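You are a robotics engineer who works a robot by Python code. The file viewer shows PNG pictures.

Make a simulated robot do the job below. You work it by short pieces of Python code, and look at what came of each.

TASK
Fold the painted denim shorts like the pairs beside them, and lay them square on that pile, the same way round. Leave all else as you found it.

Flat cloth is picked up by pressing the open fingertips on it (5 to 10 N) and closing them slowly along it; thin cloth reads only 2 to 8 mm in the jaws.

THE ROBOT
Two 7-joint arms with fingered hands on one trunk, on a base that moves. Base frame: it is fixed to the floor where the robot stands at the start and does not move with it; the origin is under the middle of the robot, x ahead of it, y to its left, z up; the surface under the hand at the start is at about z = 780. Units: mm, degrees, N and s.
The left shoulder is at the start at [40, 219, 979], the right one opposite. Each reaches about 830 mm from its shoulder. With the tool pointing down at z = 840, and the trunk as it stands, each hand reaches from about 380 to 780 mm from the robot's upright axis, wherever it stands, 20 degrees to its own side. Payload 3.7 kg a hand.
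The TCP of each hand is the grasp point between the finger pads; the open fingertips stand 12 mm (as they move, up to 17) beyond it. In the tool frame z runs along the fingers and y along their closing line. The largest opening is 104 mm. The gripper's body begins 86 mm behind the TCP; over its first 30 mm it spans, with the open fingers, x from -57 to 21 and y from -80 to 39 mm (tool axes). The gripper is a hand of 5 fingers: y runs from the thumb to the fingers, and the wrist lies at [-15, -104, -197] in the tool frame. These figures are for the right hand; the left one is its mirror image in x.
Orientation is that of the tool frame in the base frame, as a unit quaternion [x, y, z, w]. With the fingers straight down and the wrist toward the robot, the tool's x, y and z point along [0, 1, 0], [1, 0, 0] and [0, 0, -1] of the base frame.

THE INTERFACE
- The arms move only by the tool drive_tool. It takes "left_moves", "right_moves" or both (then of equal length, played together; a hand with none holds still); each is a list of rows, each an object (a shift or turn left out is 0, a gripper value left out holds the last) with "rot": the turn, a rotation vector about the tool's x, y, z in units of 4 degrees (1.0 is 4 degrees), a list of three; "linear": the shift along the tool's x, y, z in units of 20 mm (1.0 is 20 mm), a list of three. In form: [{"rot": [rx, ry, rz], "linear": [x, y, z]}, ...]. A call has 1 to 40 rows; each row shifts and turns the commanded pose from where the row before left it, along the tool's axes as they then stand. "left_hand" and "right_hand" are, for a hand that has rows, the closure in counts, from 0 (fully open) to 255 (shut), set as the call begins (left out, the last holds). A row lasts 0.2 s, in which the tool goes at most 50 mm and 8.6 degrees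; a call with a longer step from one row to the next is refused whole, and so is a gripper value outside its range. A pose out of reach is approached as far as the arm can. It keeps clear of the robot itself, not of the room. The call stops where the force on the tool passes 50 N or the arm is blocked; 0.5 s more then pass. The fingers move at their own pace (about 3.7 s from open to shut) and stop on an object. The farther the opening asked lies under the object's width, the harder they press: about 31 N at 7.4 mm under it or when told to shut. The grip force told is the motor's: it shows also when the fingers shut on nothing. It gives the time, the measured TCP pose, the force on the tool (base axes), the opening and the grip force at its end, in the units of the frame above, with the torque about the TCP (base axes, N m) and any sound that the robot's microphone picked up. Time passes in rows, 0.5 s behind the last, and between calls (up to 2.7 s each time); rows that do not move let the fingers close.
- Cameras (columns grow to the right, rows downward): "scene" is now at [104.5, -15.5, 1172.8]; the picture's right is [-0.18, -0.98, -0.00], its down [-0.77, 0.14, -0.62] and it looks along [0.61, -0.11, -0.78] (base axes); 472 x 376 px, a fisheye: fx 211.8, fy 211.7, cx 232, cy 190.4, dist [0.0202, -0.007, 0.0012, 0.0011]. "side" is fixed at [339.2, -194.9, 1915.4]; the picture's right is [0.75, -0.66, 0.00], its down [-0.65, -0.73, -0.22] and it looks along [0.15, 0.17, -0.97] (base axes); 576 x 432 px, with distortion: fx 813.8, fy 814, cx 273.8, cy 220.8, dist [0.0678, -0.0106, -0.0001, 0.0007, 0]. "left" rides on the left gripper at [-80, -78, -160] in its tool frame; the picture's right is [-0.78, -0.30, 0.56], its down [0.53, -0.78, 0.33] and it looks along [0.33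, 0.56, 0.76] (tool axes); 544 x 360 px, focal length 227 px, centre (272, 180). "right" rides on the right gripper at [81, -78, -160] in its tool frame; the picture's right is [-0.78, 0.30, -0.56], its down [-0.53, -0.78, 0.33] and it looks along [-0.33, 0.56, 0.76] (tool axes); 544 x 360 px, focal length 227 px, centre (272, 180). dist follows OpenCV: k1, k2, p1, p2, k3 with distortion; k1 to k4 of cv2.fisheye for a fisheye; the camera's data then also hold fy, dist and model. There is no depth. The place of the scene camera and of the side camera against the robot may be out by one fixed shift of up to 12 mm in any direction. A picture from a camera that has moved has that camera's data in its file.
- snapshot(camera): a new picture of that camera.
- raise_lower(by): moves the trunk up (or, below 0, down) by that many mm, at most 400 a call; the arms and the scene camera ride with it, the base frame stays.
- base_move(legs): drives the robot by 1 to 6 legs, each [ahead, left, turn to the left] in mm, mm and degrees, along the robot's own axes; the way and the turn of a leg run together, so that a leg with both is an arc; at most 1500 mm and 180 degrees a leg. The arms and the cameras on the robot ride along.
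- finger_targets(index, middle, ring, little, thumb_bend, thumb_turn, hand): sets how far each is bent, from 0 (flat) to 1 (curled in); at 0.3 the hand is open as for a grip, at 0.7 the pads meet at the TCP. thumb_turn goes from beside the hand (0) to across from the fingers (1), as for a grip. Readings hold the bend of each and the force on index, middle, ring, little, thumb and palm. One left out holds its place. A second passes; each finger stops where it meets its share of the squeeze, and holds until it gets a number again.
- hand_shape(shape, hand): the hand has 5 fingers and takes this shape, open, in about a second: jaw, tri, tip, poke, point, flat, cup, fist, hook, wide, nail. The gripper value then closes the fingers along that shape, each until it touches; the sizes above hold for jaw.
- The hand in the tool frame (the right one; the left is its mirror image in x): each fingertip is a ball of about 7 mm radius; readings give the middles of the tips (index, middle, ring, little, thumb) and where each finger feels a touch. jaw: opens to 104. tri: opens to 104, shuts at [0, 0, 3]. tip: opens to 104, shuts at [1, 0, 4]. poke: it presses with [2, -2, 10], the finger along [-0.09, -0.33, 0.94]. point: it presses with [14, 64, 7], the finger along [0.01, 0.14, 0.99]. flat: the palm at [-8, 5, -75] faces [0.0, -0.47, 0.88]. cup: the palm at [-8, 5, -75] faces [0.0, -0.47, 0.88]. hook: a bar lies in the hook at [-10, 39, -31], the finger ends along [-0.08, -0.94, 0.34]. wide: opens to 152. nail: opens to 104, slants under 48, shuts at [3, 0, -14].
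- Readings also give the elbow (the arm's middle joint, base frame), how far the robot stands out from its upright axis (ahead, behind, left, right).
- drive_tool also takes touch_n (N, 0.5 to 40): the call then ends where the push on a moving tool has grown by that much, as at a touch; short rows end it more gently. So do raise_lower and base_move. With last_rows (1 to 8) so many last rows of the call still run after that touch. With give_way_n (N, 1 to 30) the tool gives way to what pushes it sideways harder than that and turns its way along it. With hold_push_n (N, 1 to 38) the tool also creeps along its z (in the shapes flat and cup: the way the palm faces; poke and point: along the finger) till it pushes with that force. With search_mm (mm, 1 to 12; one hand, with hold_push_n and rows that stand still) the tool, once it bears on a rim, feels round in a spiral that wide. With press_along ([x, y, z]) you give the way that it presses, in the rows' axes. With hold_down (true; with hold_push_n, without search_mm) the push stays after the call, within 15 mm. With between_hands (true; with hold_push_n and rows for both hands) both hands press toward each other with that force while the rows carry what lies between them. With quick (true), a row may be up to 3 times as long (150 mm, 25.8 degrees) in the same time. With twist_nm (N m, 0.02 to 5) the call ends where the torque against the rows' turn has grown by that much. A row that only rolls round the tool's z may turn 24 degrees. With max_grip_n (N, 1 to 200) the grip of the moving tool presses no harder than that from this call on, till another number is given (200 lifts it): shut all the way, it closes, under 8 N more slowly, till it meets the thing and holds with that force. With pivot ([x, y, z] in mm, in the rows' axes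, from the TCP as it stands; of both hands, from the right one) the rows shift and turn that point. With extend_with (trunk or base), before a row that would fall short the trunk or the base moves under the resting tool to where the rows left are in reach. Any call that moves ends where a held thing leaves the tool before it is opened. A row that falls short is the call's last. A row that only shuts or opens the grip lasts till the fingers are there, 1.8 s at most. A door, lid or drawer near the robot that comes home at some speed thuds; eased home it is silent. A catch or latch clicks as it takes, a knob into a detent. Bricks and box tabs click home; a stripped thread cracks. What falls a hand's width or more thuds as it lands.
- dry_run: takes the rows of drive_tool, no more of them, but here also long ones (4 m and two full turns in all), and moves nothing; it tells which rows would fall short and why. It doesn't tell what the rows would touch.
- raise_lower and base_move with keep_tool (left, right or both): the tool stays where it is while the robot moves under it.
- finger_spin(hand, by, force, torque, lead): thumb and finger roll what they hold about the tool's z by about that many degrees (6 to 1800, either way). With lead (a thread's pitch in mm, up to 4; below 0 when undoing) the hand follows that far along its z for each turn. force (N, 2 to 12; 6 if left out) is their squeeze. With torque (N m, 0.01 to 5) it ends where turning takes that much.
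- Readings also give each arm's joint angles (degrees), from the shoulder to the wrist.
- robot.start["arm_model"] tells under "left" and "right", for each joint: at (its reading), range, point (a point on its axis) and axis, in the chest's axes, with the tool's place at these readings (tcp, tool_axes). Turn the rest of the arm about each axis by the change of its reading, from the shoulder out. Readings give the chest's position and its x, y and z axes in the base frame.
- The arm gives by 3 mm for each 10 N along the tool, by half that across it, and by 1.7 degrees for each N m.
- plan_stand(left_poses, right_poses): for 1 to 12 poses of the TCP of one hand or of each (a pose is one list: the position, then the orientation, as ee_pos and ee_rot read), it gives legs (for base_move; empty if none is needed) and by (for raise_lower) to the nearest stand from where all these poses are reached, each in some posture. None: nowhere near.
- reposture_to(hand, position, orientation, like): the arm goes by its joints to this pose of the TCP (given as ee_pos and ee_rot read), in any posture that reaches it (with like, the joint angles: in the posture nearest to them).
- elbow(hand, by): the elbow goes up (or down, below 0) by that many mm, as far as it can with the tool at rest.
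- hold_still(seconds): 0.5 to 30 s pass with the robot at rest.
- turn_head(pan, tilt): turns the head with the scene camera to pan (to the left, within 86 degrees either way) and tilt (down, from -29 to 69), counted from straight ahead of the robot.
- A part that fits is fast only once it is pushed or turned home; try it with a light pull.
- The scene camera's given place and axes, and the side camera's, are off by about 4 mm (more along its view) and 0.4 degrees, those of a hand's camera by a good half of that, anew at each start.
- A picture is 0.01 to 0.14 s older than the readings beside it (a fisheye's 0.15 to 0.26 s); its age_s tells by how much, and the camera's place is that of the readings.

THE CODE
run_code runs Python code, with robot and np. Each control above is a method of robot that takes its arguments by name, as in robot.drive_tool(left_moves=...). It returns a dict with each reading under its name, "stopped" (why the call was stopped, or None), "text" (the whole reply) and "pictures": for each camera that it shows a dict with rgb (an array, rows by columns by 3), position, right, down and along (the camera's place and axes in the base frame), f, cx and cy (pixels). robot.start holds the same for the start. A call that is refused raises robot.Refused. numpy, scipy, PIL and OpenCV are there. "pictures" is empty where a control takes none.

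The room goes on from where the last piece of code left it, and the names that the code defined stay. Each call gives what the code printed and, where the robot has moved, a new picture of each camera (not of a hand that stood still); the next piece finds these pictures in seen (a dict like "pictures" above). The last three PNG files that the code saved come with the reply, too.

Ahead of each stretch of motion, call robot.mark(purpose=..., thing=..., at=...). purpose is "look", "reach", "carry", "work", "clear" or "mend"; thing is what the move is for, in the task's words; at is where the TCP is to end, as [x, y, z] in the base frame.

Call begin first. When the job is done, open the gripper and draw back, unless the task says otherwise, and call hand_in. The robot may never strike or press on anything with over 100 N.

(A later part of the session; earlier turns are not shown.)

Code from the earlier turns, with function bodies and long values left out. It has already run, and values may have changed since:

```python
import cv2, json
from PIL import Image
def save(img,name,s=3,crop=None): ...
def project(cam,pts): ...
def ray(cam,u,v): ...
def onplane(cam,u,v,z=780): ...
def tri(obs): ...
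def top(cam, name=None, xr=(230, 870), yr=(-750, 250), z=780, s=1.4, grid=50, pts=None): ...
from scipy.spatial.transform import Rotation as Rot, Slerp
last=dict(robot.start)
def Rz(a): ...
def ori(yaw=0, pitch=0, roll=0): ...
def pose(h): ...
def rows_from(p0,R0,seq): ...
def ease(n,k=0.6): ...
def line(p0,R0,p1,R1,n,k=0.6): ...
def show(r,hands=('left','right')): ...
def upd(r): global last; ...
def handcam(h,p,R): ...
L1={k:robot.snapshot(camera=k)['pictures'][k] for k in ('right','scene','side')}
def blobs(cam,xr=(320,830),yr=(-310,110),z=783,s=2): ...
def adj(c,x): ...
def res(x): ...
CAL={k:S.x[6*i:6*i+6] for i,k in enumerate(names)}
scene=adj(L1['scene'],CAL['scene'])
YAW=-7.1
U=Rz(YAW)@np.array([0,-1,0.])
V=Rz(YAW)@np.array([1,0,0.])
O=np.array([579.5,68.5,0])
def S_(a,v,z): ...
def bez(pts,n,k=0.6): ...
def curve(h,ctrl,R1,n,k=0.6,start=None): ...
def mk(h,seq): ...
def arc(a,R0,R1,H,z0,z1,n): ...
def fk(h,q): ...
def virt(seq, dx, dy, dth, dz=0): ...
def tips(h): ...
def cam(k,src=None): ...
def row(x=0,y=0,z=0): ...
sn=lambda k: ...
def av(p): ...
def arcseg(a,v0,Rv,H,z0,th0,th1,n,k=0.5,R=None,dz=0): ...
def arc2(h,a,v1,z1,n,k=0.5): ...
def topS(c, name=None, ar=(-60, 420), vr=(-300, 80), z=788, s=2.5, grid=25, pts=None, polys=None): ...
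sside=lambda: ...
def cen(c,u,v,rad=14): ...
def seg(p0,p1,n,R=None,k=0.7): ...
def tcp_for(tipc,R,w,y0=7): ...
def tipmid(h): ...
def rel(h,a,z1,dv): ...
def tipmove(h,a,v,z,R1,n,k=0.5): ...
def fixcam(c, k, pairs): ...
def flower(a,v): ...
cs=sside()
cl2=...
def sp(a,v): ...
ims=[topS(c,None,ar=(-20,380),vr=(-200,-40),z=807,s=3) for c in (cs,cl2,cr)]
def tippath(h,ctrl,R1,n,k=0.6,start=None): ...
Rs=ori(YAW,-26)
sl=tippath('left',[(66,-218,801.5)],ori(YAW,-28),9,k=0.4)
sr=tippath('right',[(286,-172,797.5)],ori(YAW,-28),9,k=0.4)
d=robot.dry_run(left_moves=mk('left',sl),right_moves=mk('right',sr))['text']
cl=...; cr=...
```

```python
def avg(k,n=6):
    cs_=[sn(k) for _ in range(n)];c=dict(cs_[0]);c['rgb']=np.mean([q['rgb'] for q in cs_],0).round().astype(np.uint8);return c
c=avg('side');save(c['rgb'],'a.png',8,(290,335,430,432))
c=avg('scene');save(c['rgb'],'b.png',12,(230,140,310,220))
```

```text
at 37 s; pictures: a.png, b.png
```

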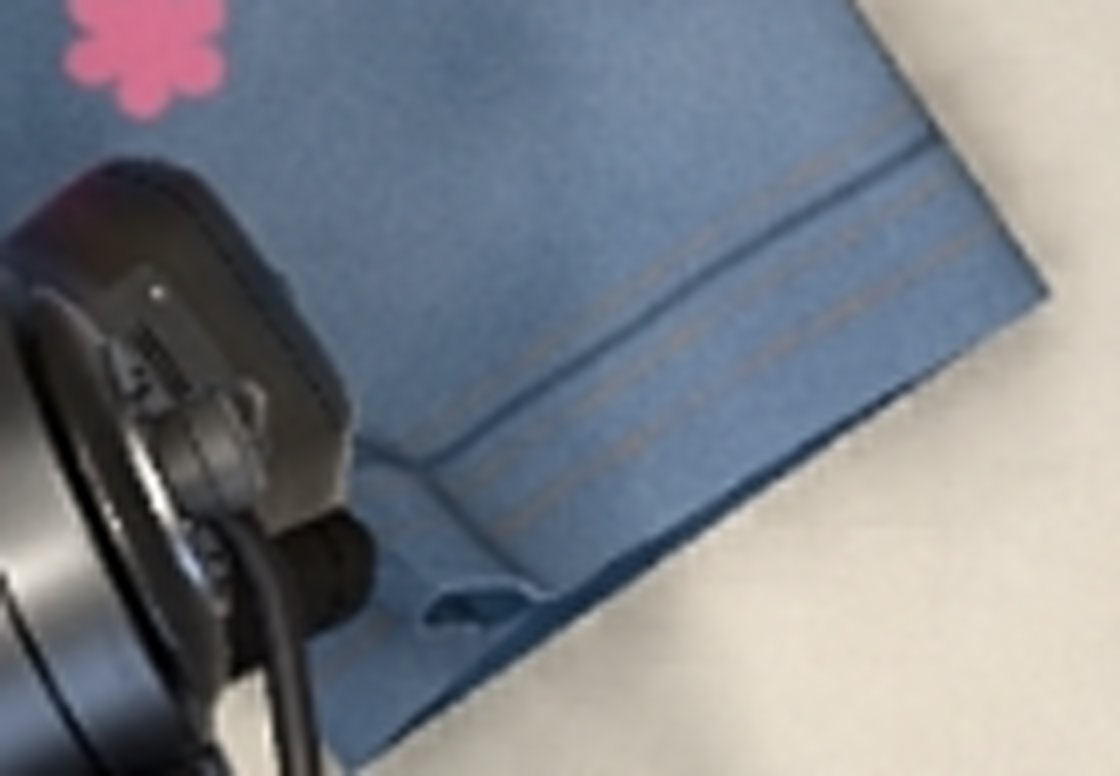

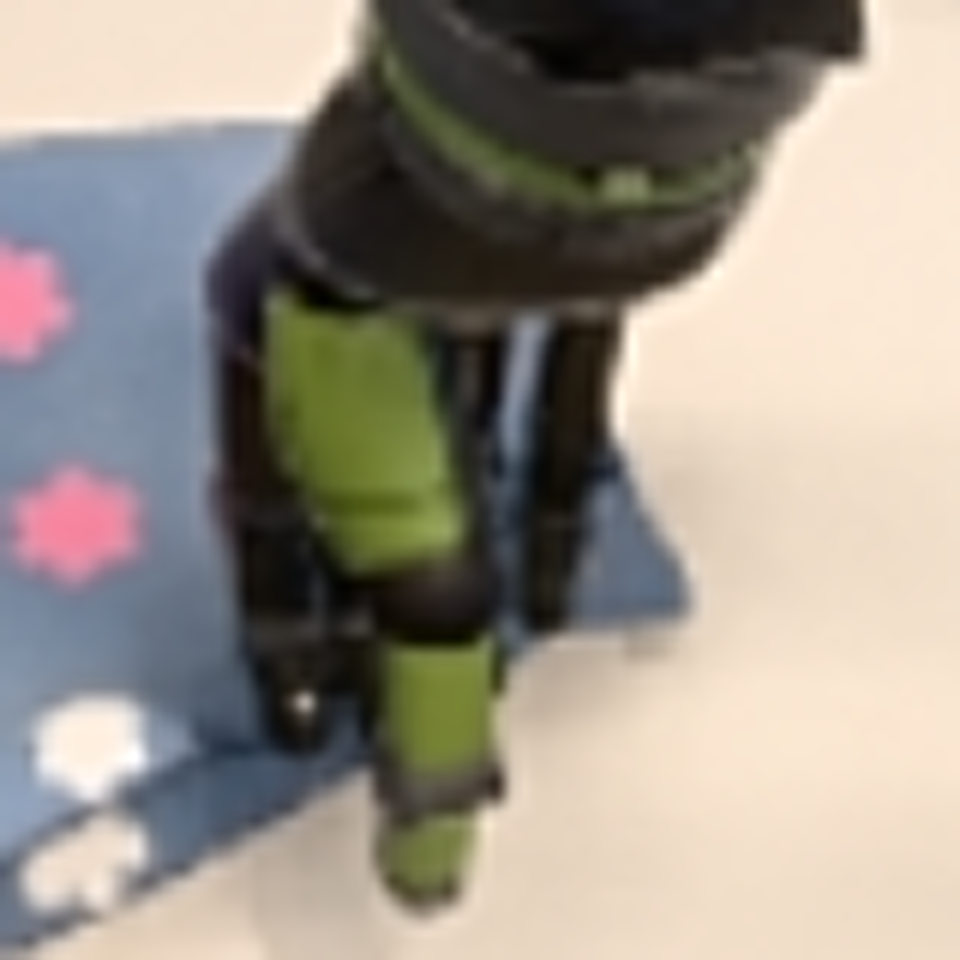

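```python
bx,by,bh=last['robot x, y, heading'];print('base a,v',av([bx,by,0]).round(),bh)
sc=adj(avg('scene'),np.r_[0,0,0,0,0,0]);save(sc['rgb'],'a.png',8,(290,220,420,300))
def Ru(deg): return Rot.from_rotvec(U*deg,degrees=True).as_matrix()   # about the waistward axis
def Rv_(deg): return Rot.from_rotvec(V*deg,degrees=True).as_matrix()
print('lean check',(Ru(20)@np.array([0,0,1.]))@V)
def stand(ab,vb,dh):
    p=S_(ab,vb,0);return p[0]-bx,p[1]-by,YAW+dh-bh
def test(far,ab,vb,dh,dz,lean=0,leanN=0,twist=0,verbose=False):
    seqs={}
    for h in('left','right'):
        yaw=YAW+(-90 if h=='left' else 90);R=ori(yaw)
        v=-32 if h==far else -192
        ln=lean if h==far else leanN
        p0,R0=pose(h);aoff=-60 if h=='left' else 60
        s=[(p0+[20,0,70],R0)]+line(p0+[20,0,70],R0,S_(148+aoff,v,880),R,4,0)+[(S_(148,v,850),R),(S_(148,v,795),R),(S_(148,v,860),R)]
        R2=Ru(-ln*np.sign((Ru(20)@np.array([0,0,1.]))@V))@Rz(twist if h=='left' else -twist)@R
        b=[(S_(735,v+259,1030),R2),(S_(735,v+259,1005),R2),(S_(640,v+259,915),R2),(S_(545,v+259,830),R2),(S_(500,v+259,880),R2)]
        vb_=virt(b,*stand(ab,vb,dh),dz)
        s+=line(*s[-1],*vb_[0],3,0)+vb_[1:]
        seqs[h]=s
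    t=robot.dry_run(left_moves=mk('left',seqs['left']),right_moves=mk('right',seqs['right']))['text'].split('\nleft fing')[0]
    return t
for args in [('left',480,-470,-20,150,15),('left',480,-470,-10,150,20),('right',480,-470,15,150,15),('right',500,-480,0,150,20)]:
    print(args,'\n  ',test(*args))
```

```text
base a,v [ 155. -546.    0.] -6.8
lean check -0.34202014332566866
('left', 480, -470, -20, 150, 15) 
   left hand would fall short: row 11, 12, 13 (row 11: the arm is stretched; short by 60.0 mm and 6.0 degrees; another posture of the arm reaches the last pose; with extend_with the robot looks for a place from which the rows are in reach)
('left', 480, -470, -10, 150, 20) 
   left hand would fall short: row 10, 11, 12, 13 (row 10: the arm is stretched; short by 6.0 mm and 0.0 degrees; another posture of the arm reaches the last pose; with extend_with the robot looks for a place from which the rows are in reach)
('right', 480, -470, 15, 150, 15) 
   left hand would fall short: row 11, 12, 13, 14 (row 11: joint 2 at its end (1 is at the shoulder); short by 106.0 mm and 4.0 degrees; another posture of the arm reaches the last pose; with extend_with the robot looks for a place from which the rows are in reach)
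('right', 500, -480, 0, 150, 20) 
   left hand would fall short: row 11, 12 (row 11: joint 2 at its end (1 is at the shoulder); short by 25.0 mm and 0.0 degrees; another posture of the arm reaches the last pose; with extend_with the robot looks for a place from which the rows are in reach)
right hand would fall short: row 11, 12, 13, 14, 15 (row 11: the arm is stretched; short by 36.0 mm and 2.0 degrees; no clear posture reaches the last pose from here; it does with the base 100.0 mm ahead and 0.0 to the left; it does with the tool turned by [-3.0, -30.0, 0.0] degrees about the base axes; with extend_with the robot looks for a place from which the rows are in reach)
at 37 s; pictures: scene, side, a.png
```

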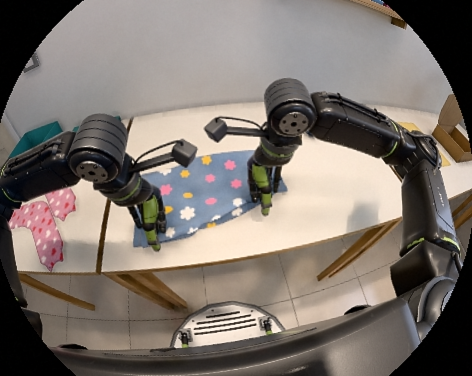

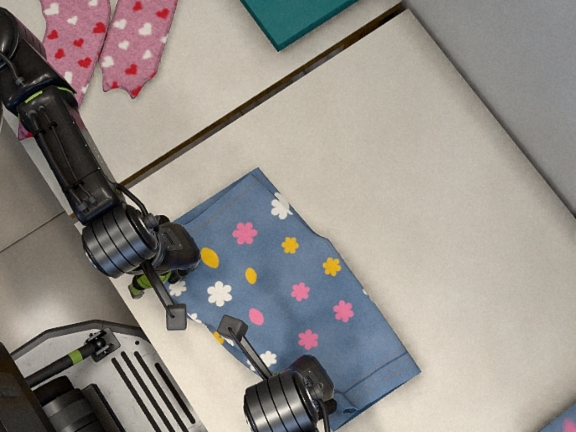

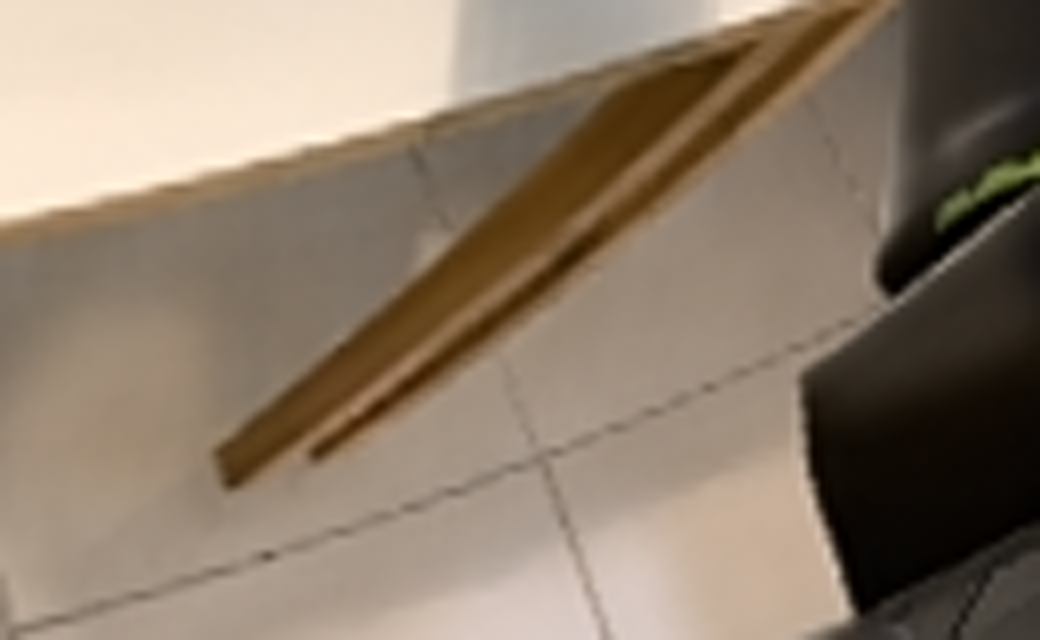

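```python
sr=tippath('right',[(290,-178,850),(335,-120,850),(345,-88,822)],ori(YAW,-26),7,k=0.5)
robot.mark(purpose='mend',thing='curled waistband corner of the painted denim shorts',at=[float(x) for x in S_(340,-170,815).round()])
r=upd(robot.drive_tool(right_moves=mk('right',sr)));show(r,['right'])
topS(sside(),'a.png',pts=tips('right'));cr=sn('right');save(cr['rgb'],'c.png',4,(120,100,380,360));save(avg('scene')['rgb'],'b.png',12,(230,140,310,220))
for uv in [(325,0),(360,3),(398,17)]:
    w=ray(scene,*uv);p=scene['position']
    print([av(p+w*((vv-(p-O)@V)/(w@V))).round() for vv in(302,100)])
print('leg',[av(onplane(adj(sc,CAL['scene']),290+u/8,220+v/8,0)).round() for u,v in[(215,455),(230,488),(312,462)]])
```

```text
t 39.3 stopped: None
right [427.9, -257.4, 836.8] y [ 0.89 -0.1  -0.45] z [-0.44  0.05 -0.89] F [-0.3, 0.2, 0.0] open 40.6 grip 0.0 ff [0.0, 0.0, 0.0, 0.0, 0.0, 0.1] 
   j [92.1, 47.0, -76.8, 106.7, 86.4, -98.4, 58.4] elb [234.9, -486.9, 990.1]
[array([ 498.,  302., 1207.]), array([ 405.,  100., 1198.])]
[array([ 635.,  302., 1233.]), array([ 505.,  100., 1217.])]
[array([ 823.,  302., 1237.]), array([ 644.,  100., 1221.])]
leg [array([ 722., -233.,    0.]), array([ 725., -261.,    0.]), array([ 795., -261.,    0.])]
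at 39 s; pictures: scene, right, side, a.png, c.png, b.png
```

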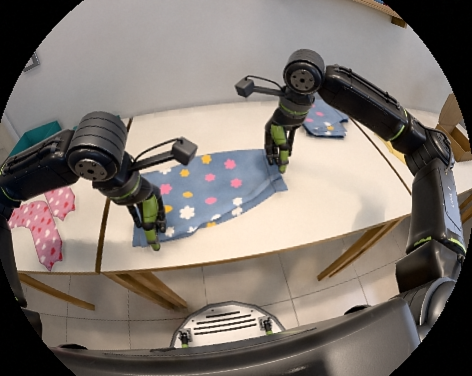

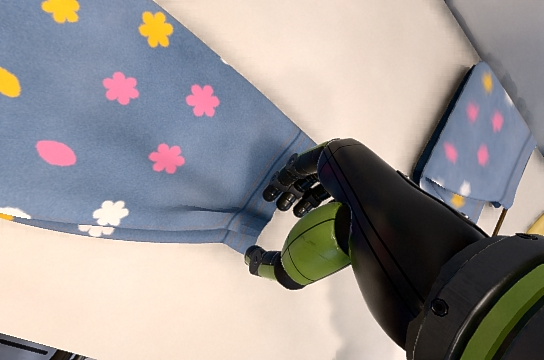

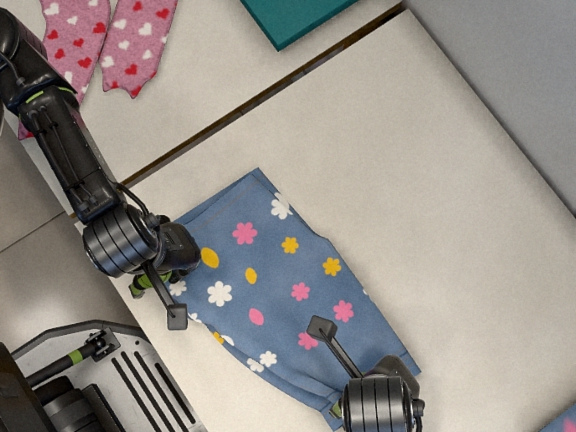

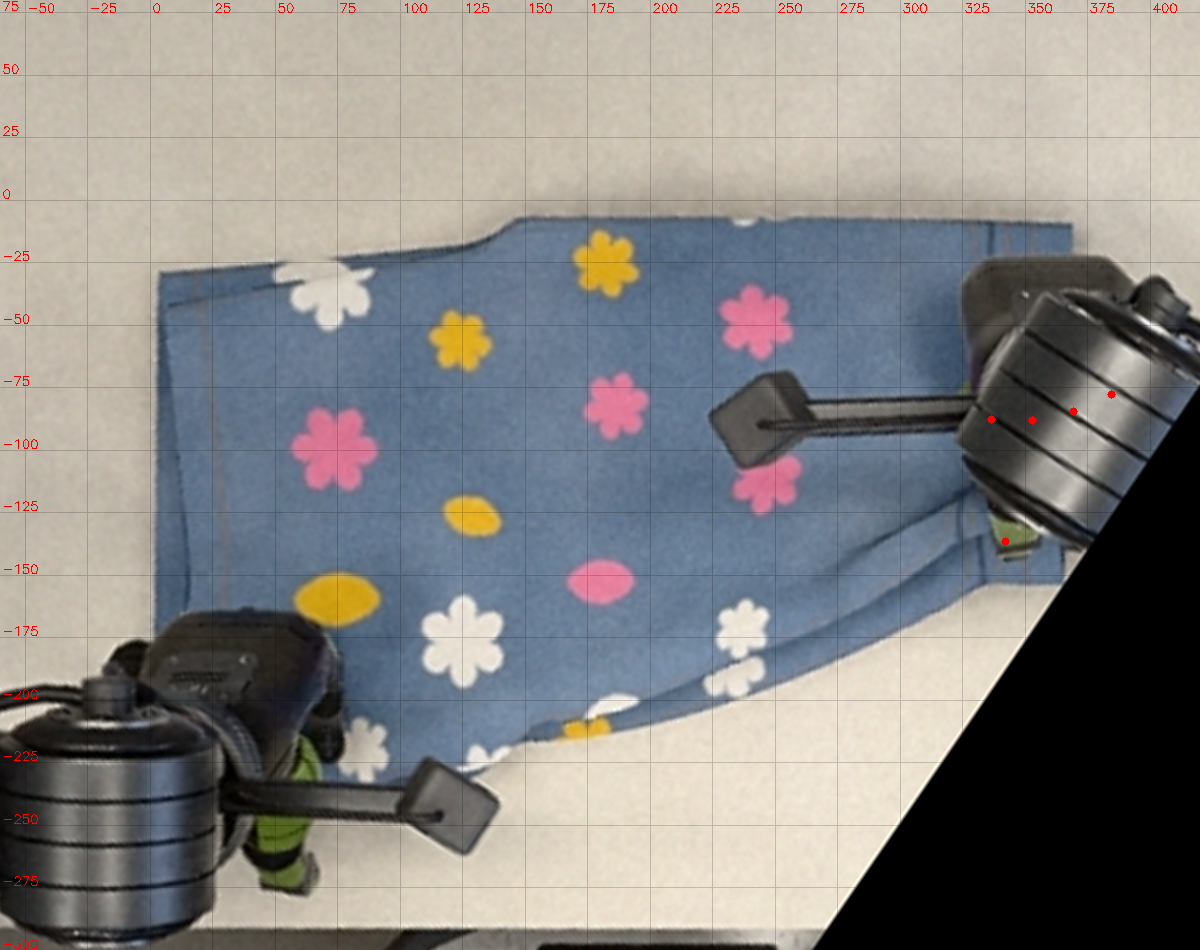

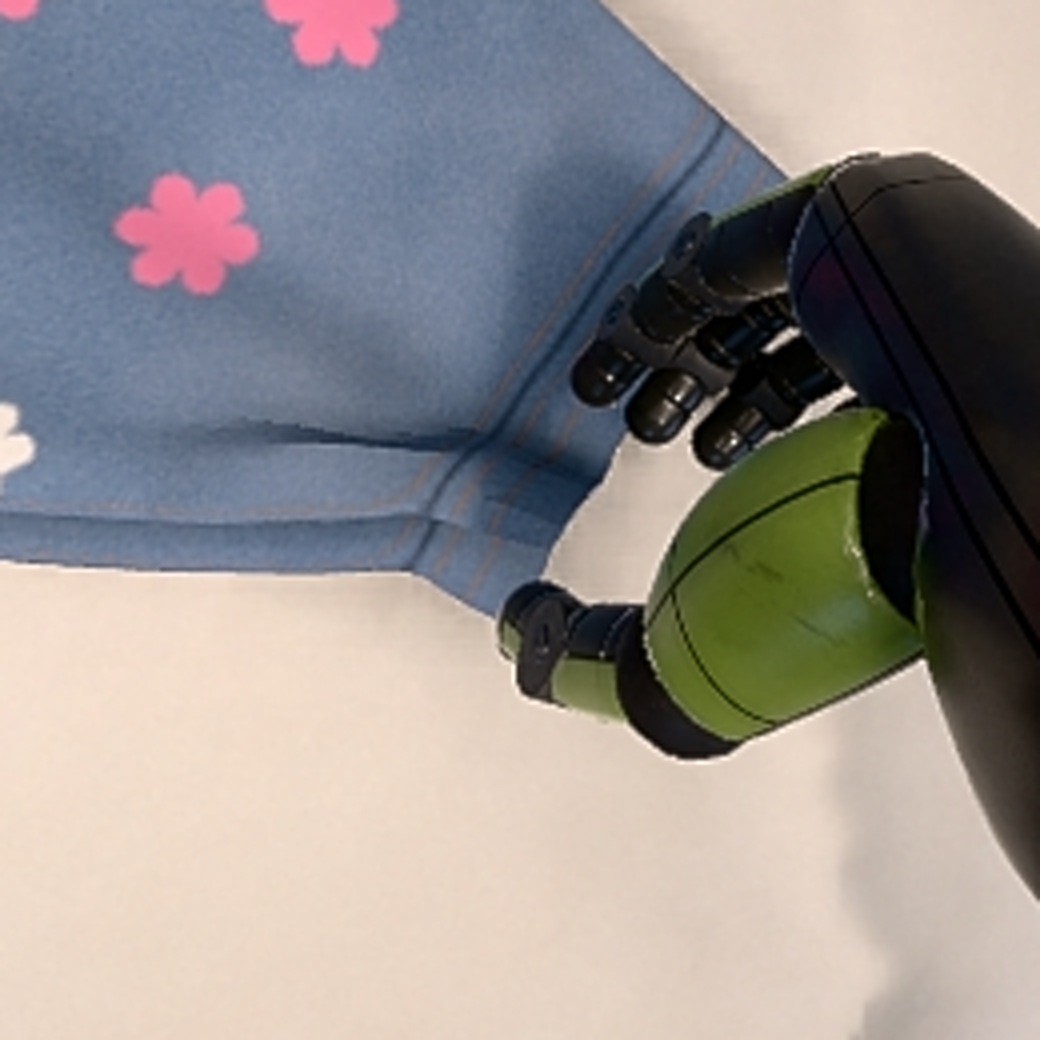

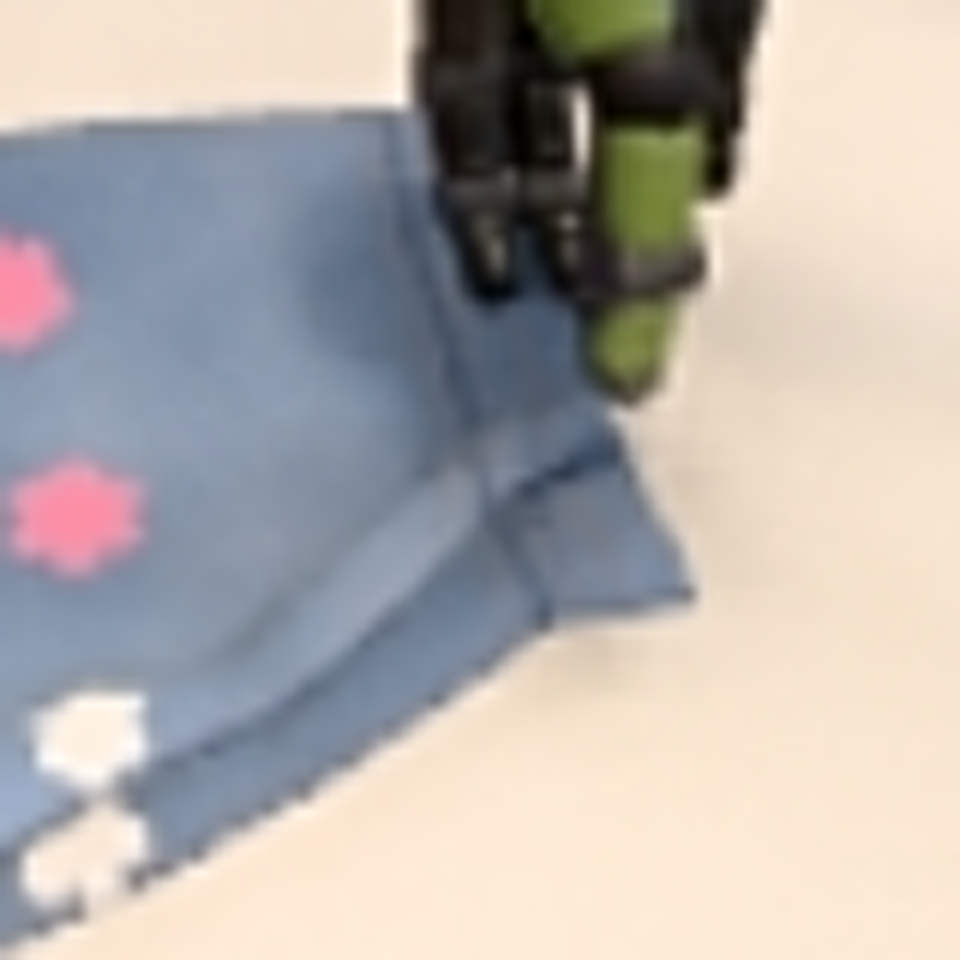

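```python
Rs=ori(YAW,-26)
sr=tippath('right',[(345,-88,796),(345,-92,796),(345,-104,796.5)],Rs,3,k=0.3)+tippath('right',[(345,-152,796)],Rs,7,k=0.3,start=(S_(345,-104,796.5),Rs))
r=upd(robot.drive_tool(right_moves=mk('right',sr)));show(r,['right'])
topS(sside(),'a.png',pts=tips('right'));cr=sn('right');save(cr['rgb'],'c.png',4,(120,60,400,320))
c=avg('scene');Image.fromarray(np.vstack([cv2.resize(q[0:70,300:450],None,fx=8,fy=8,interpolation=cv2.INTER_CUBIC) for q in (L1['scene']['rgb'],c['rgb'])])).save('b.png')
```

```text
t 41.8 stopped: None
right [363.5, -249.6, 811.7] y [ 0.89 -0.11 -0.44] z [-0.43  0.05 -0.9 ] F [0.4, 0.2, 0.3] open 40.9 grip 0.1 ff [0.0, 0.0, 0.0, 0.0, 0.0, 0.0] 
   j [88.7, 53.6, -76.1, 123.2, 85.8, -97.4, 68.6] elb [204.9, -509.0, 977.0]
at 42 s; pictures: scene, right, side, a.png, c.png, b.png
```

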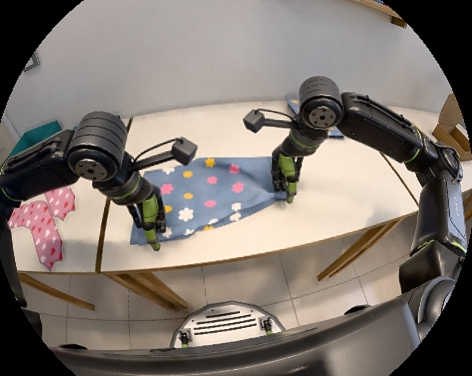

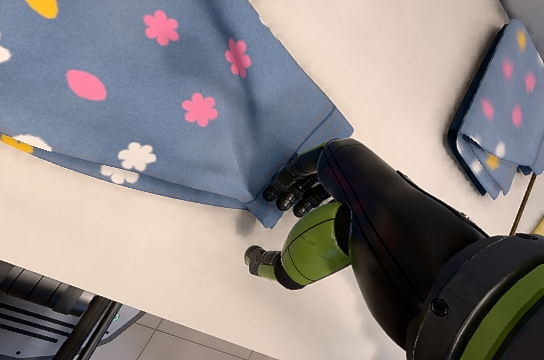

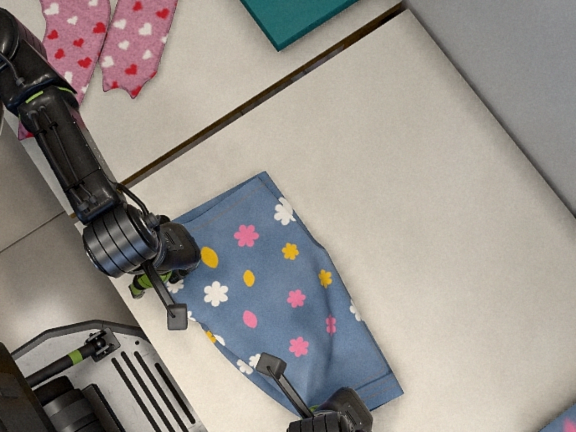

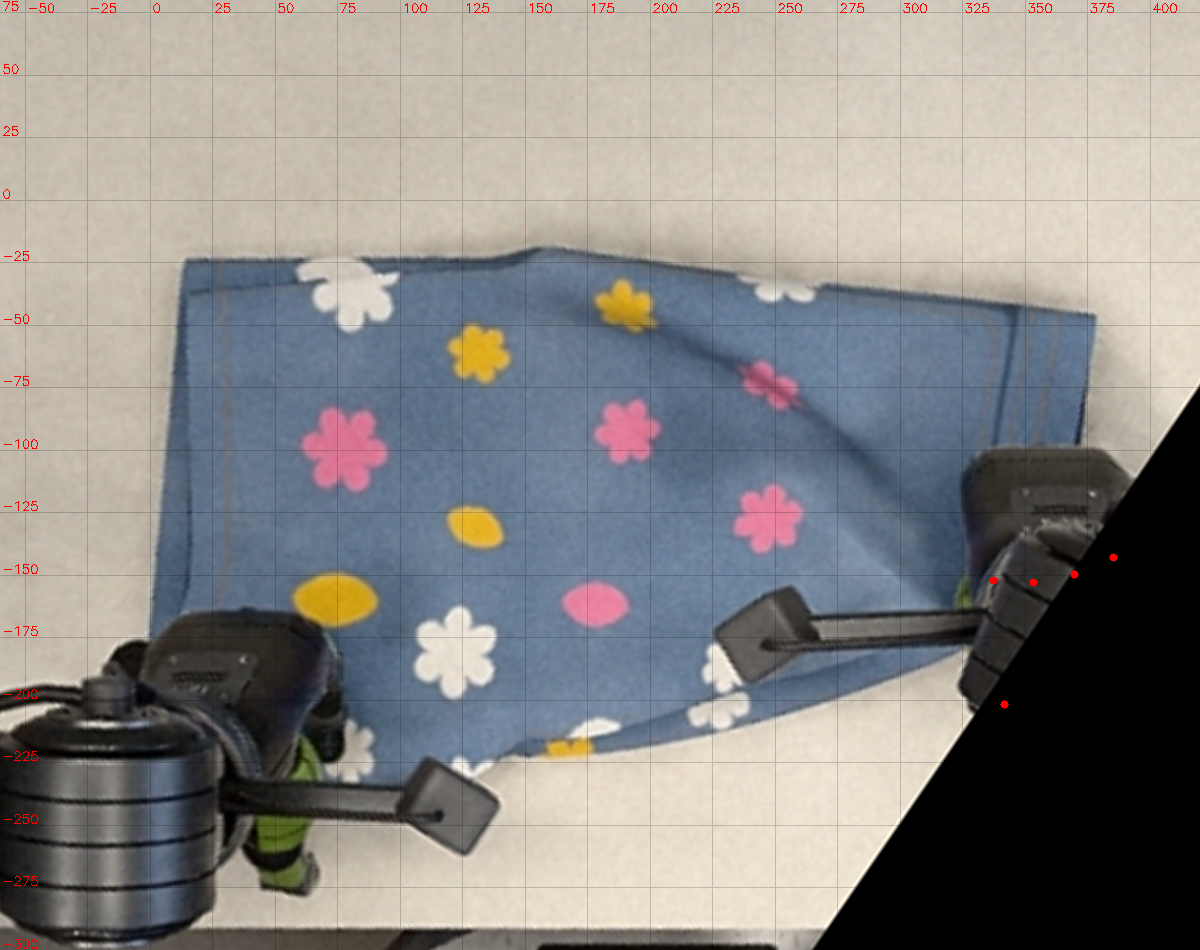

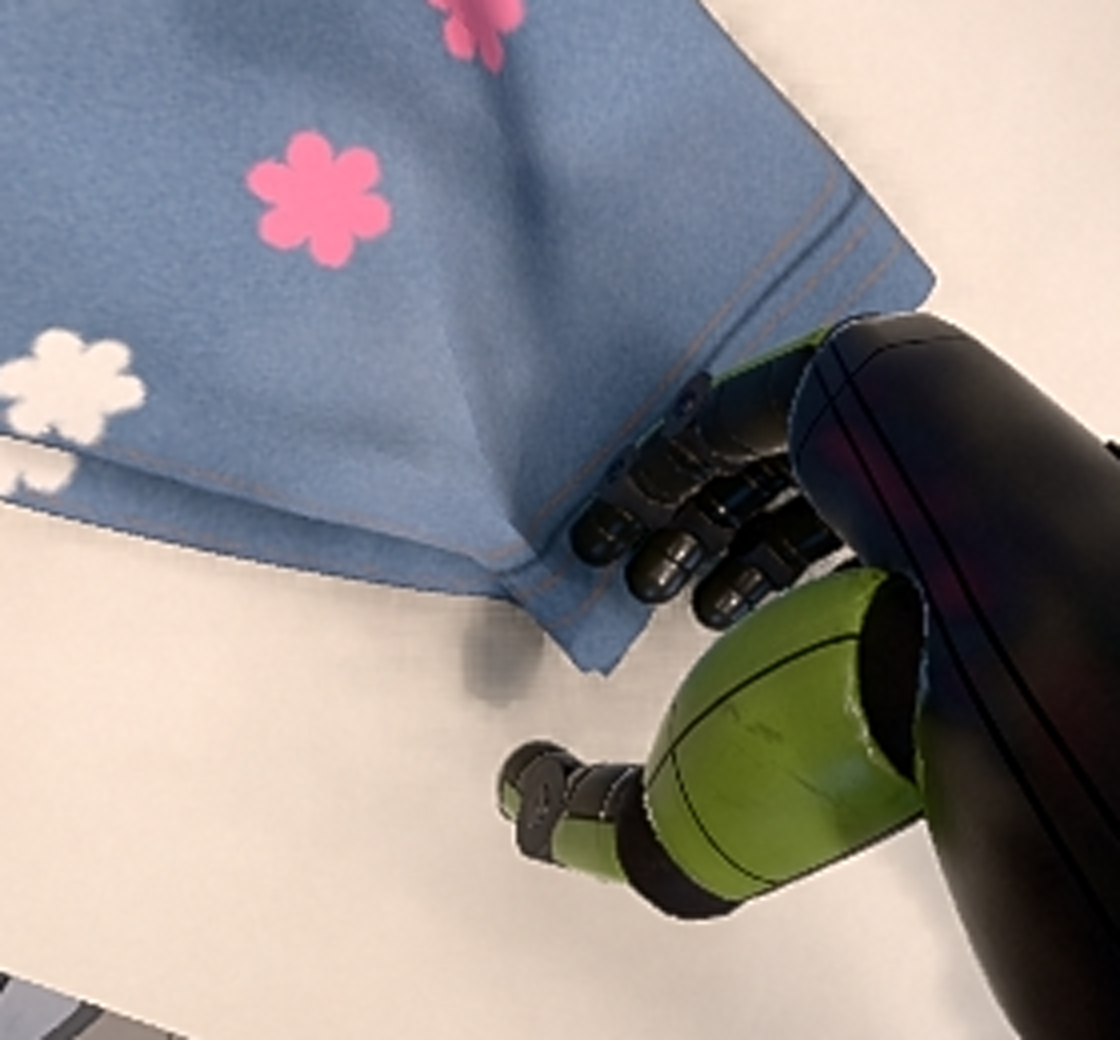

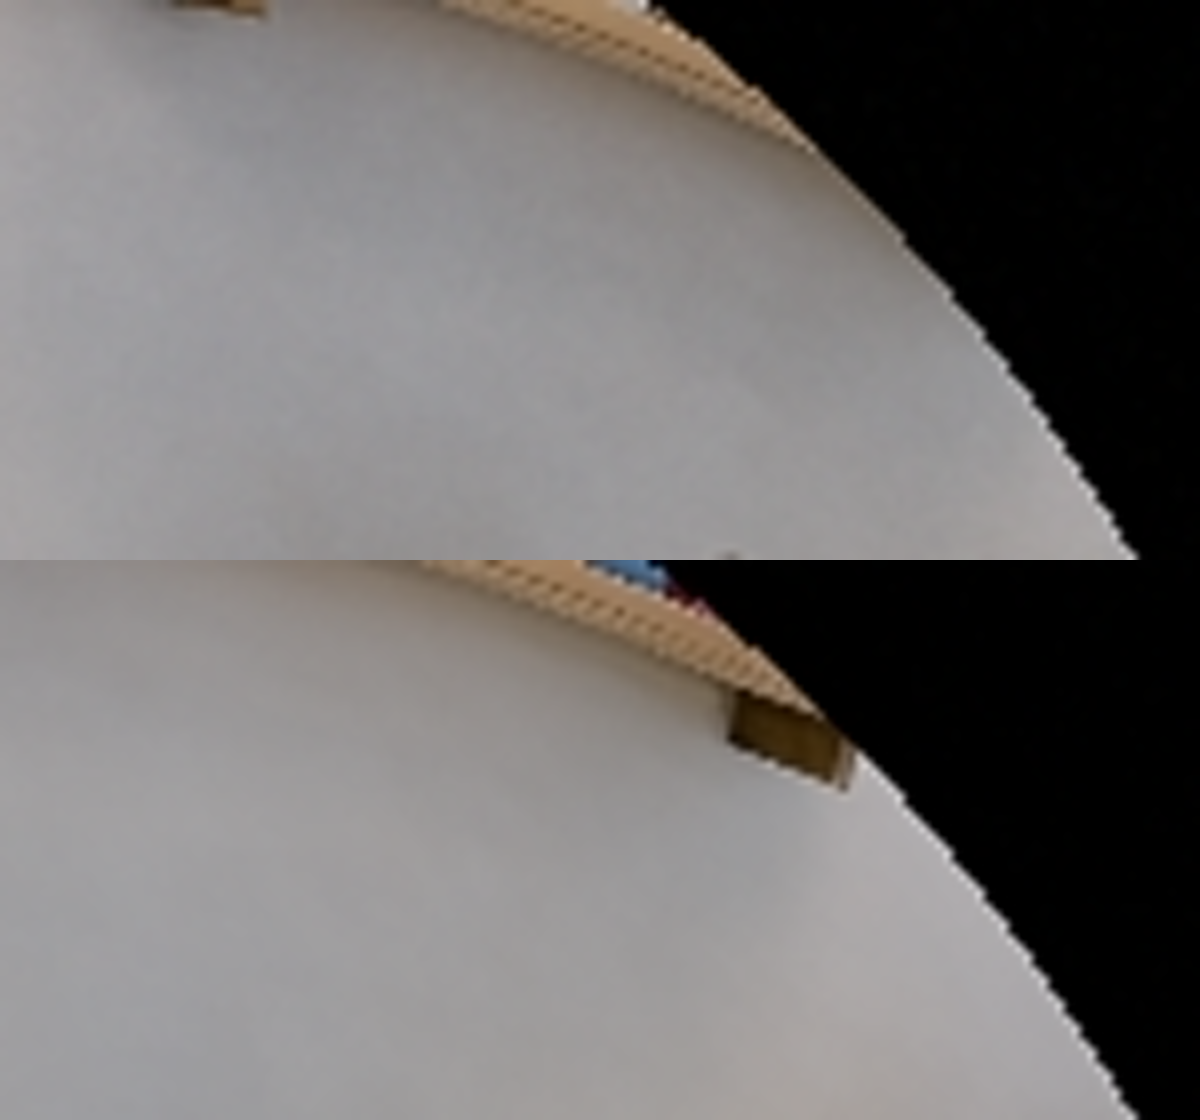

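```python
SC0=avg('scene',3)
robot.mark(purpose='reach',thing='crotch line of the half-folded denim shorts',at=[float(x) for x in S_(152,-45,830).round()])
r=upd(robot.raise_lower(by=120));show(r);print(r['chest position'])
SC1=avg('scene',4);save(SC1['rgb'],'b.png',6,(250,0,472,130))
topS(sside(),'a.png');top(sn('left'),'c.png',xr=(280,600),yr=(-330,150),z=790,s=2.5,grid=0);
```

```text
t 43.9 stopped: None
left [333.1, 29.3, 936.6] y [ 0.88 -0.11 -0.47] z [-0.47  0.06 -0.88] F [0.3, 0.6, 0.9] open 40.6 grip 0.1 ff [0.1, 0.0, 0.1, 0.0, 0.0, 0.0] 
   j [93.7, 36.6, -79.7, 129.9, 91.2, -98.3, 93.0] elb [371.0, 333.2, 1119.0]
right [363.6, -248.8, 930.9] y [ 0.89 -0.11 -0.44] z [-0.44  0.05 -0.9 ] F [-0.2, 0.1, 0.1] open 40.9 grip 0.0 ff [0.1, 0.1, 0.0, 0.0, 0.0, 0.0] 
   j [89.6, 53.7, -77.4, 123.3, 86.0, -96.6, 68.8] elb [204.9, -509.0, 1101.0]
[21.2, -20.4, 1097.2]
at 44 s; pictures: scene, right, left, side, b.png, a.png, c.png
```

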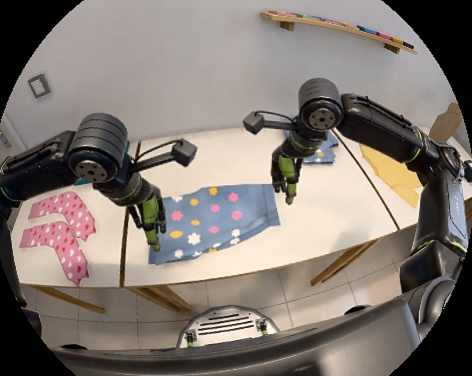

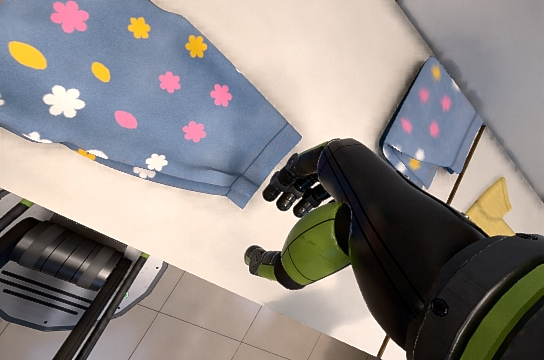

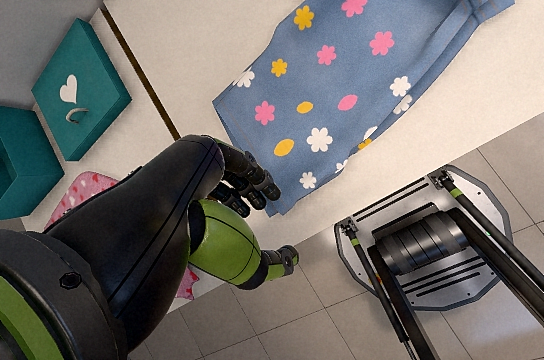

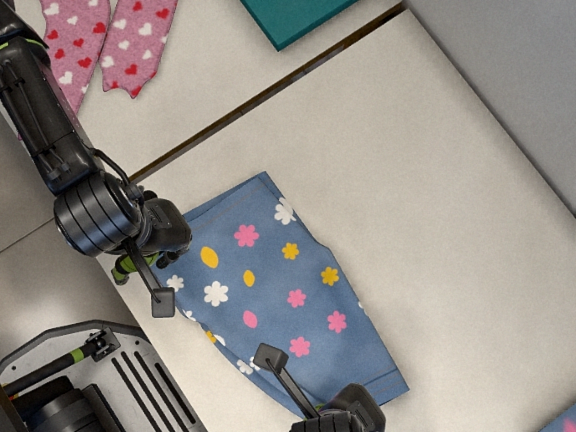

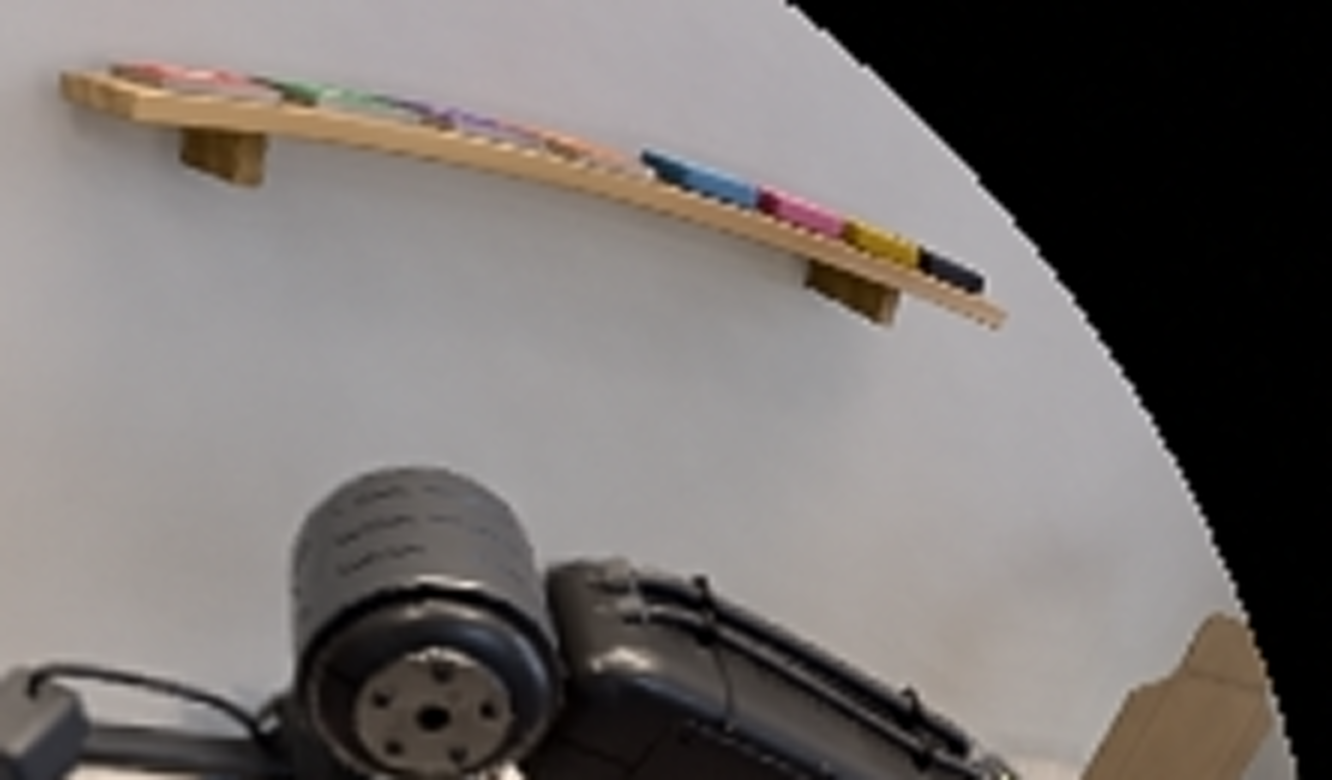

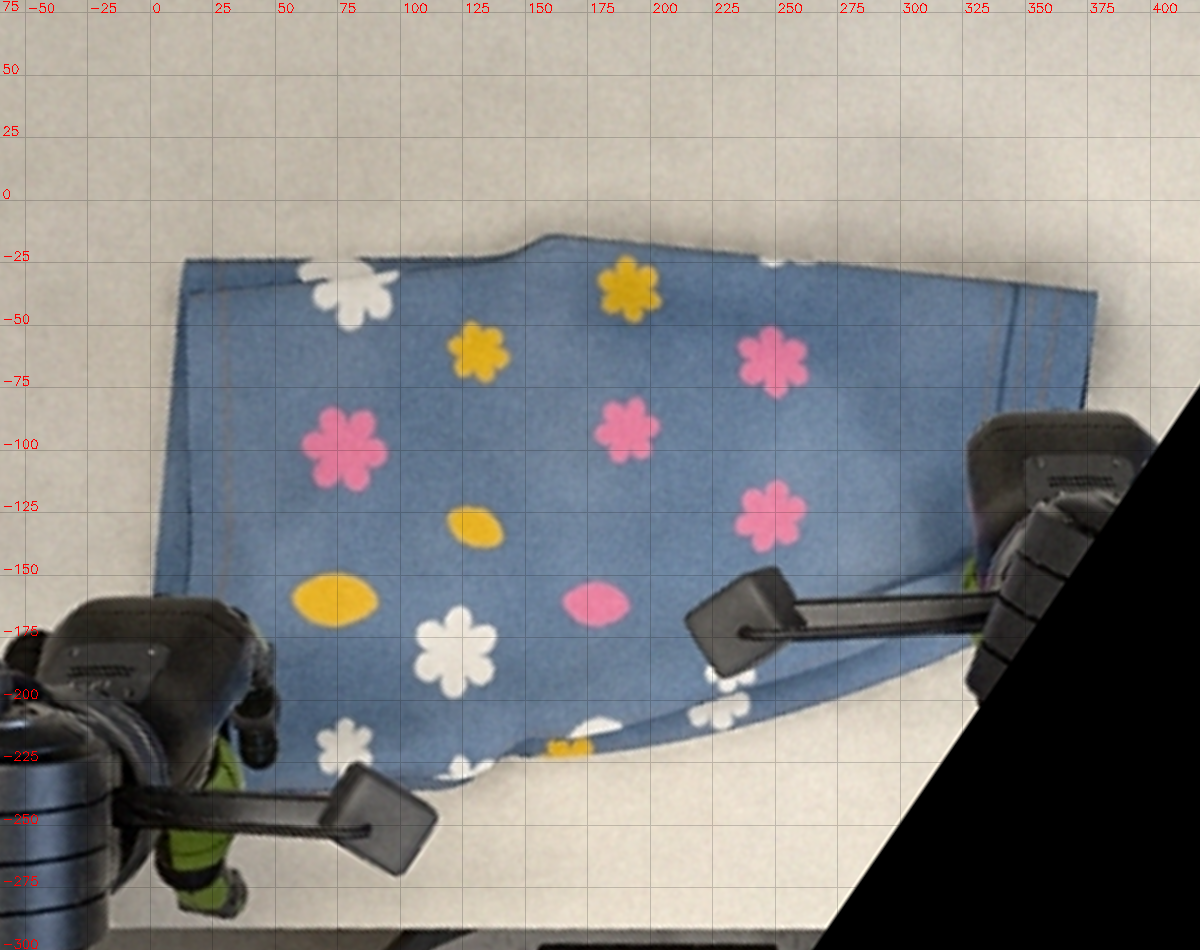

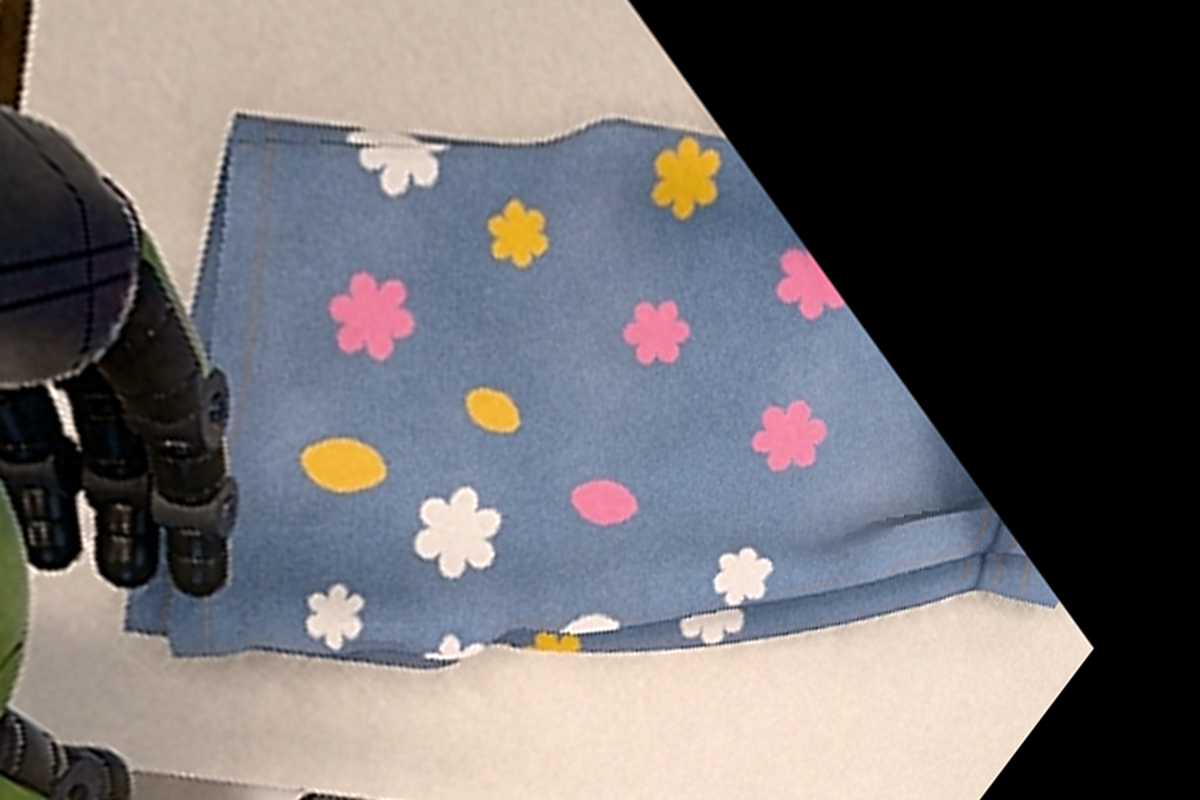

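```python
cr=avg('right',4);cl=avg('left',4);save(cr['rgb'],'a.png',7,(130,90,320,230))
topS(cr,'c.png',ar=(130,400),vr=(-240,0),z=792,s=4.5)
A0=adj(SC0,CAL['scene']);A1=adj(SC1,CAL['scene']);A00=adj(L1['scene'],CAL['scene'])
f0=lambda u,v:(300+u/8-.44,(v-560)/8-.44);f1=lambda u,v:(250+u/6-.42,v/6-.42);f00=lambda u,v:(300+u/8-.44,v/8-.44)
print('bracket R front bottom',av(tri([(A0,*f0(846,792)),(A1,*f1(888,325))])[0]))
print('bracket R back bottom',av(tri([(A0,*f0(729,742)),(A1,*f1(806,285))])[0]))
print('bracket L front bottom',av(tri([(A00,*f00(266,17)),(A1,*f1(262,185))])[0]))
def hit(c,uv,vv):
    w=ray(c,*uv);p=c['position'];return av(p+w*((vv-(p-O)@V)/(w@V))).round()
for vv in(302,315): print('at wall',vv,'shelf back-left bottom',hit(A1,f1(62,98),vv),'bracket L',hit(A1,f1(181,160),vv),'bracket R',hit(A1,f1(806,285),vv))
for vv in(100,150,180,200,220): print(vv,'shelf front-left bottom',hit(A1,f1(134,120),vv),'top',hit(A1,f1(134,97),vv),'brL',hit(A1,f1(236,182),vv),hit(A1,f1(262,185),vv),'brR',hit(A1,f1(880,322),vv),'right end',hit(A1,f1(1003,328),vv))
```

```text
bracket R front bottom [ 994.30009532  229.03770732 1203.86655383]
bracket R back bottom [ 964.60309395  289.93302704 1205.0150019 ]
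bracket L front bottom [ 487.32280509  222.15858609 1204.14052109]
at wall 302 shelf back-left bottom [ 402.  302. 1236.] bracket L [ 473.  302. 1204.] bracket R [ 977.  302. 1204.]
at wall 315 shelf back-left bottom [ 406.  315. 1235.] bracket L [ 478.  315. 1202.] bracket R [ 991.  315. 1202.]
100 shelf front-left bottom [ 371.  100. 1245.] top [ 370.  100. 1255.] brL [ 418.  100. 1221.] [ 430.  100. 1221.] brR [ 827.  100. 1222.] right end [ 945.  100. 1247.]
150 shelf front-left bottom [ 389.  150. 1240.] top [ 388.  150. 1251.] brL [ 440.  150. 1214.] [ 453.  150. 1214.] brR [ 888.  150. 1215.] right end [1016.  150. 1242.]
180 shelf front-left bottom [ 399.  180. 1237.] top [ 399.  180. 1249.] brL [ 454.  180. 1210.] [ 467.  180. 1210.] brR [ 924.  180. 1211.] right end [1059.  180. 1240.]
200 shelf front-left bottom [ 407.  200. 1235.] top [ 406.  200. 1247.] brL [ 463.  200. 1207.] [ 477.  200. 1207.] brR [ 949.  200. 1208.] right end [1088.  200. 1238.]
220 shelf front-left bottom [ 414.  220. 1234.] top [ 413.  220. 1246.] brL [ 472.  220. 1205.] [ 486.  220. 1204.] brR [ 973.  220. 1205.] right end [1116.  220. 1236.]
at 44 s; pictures: a.png, c.png
```

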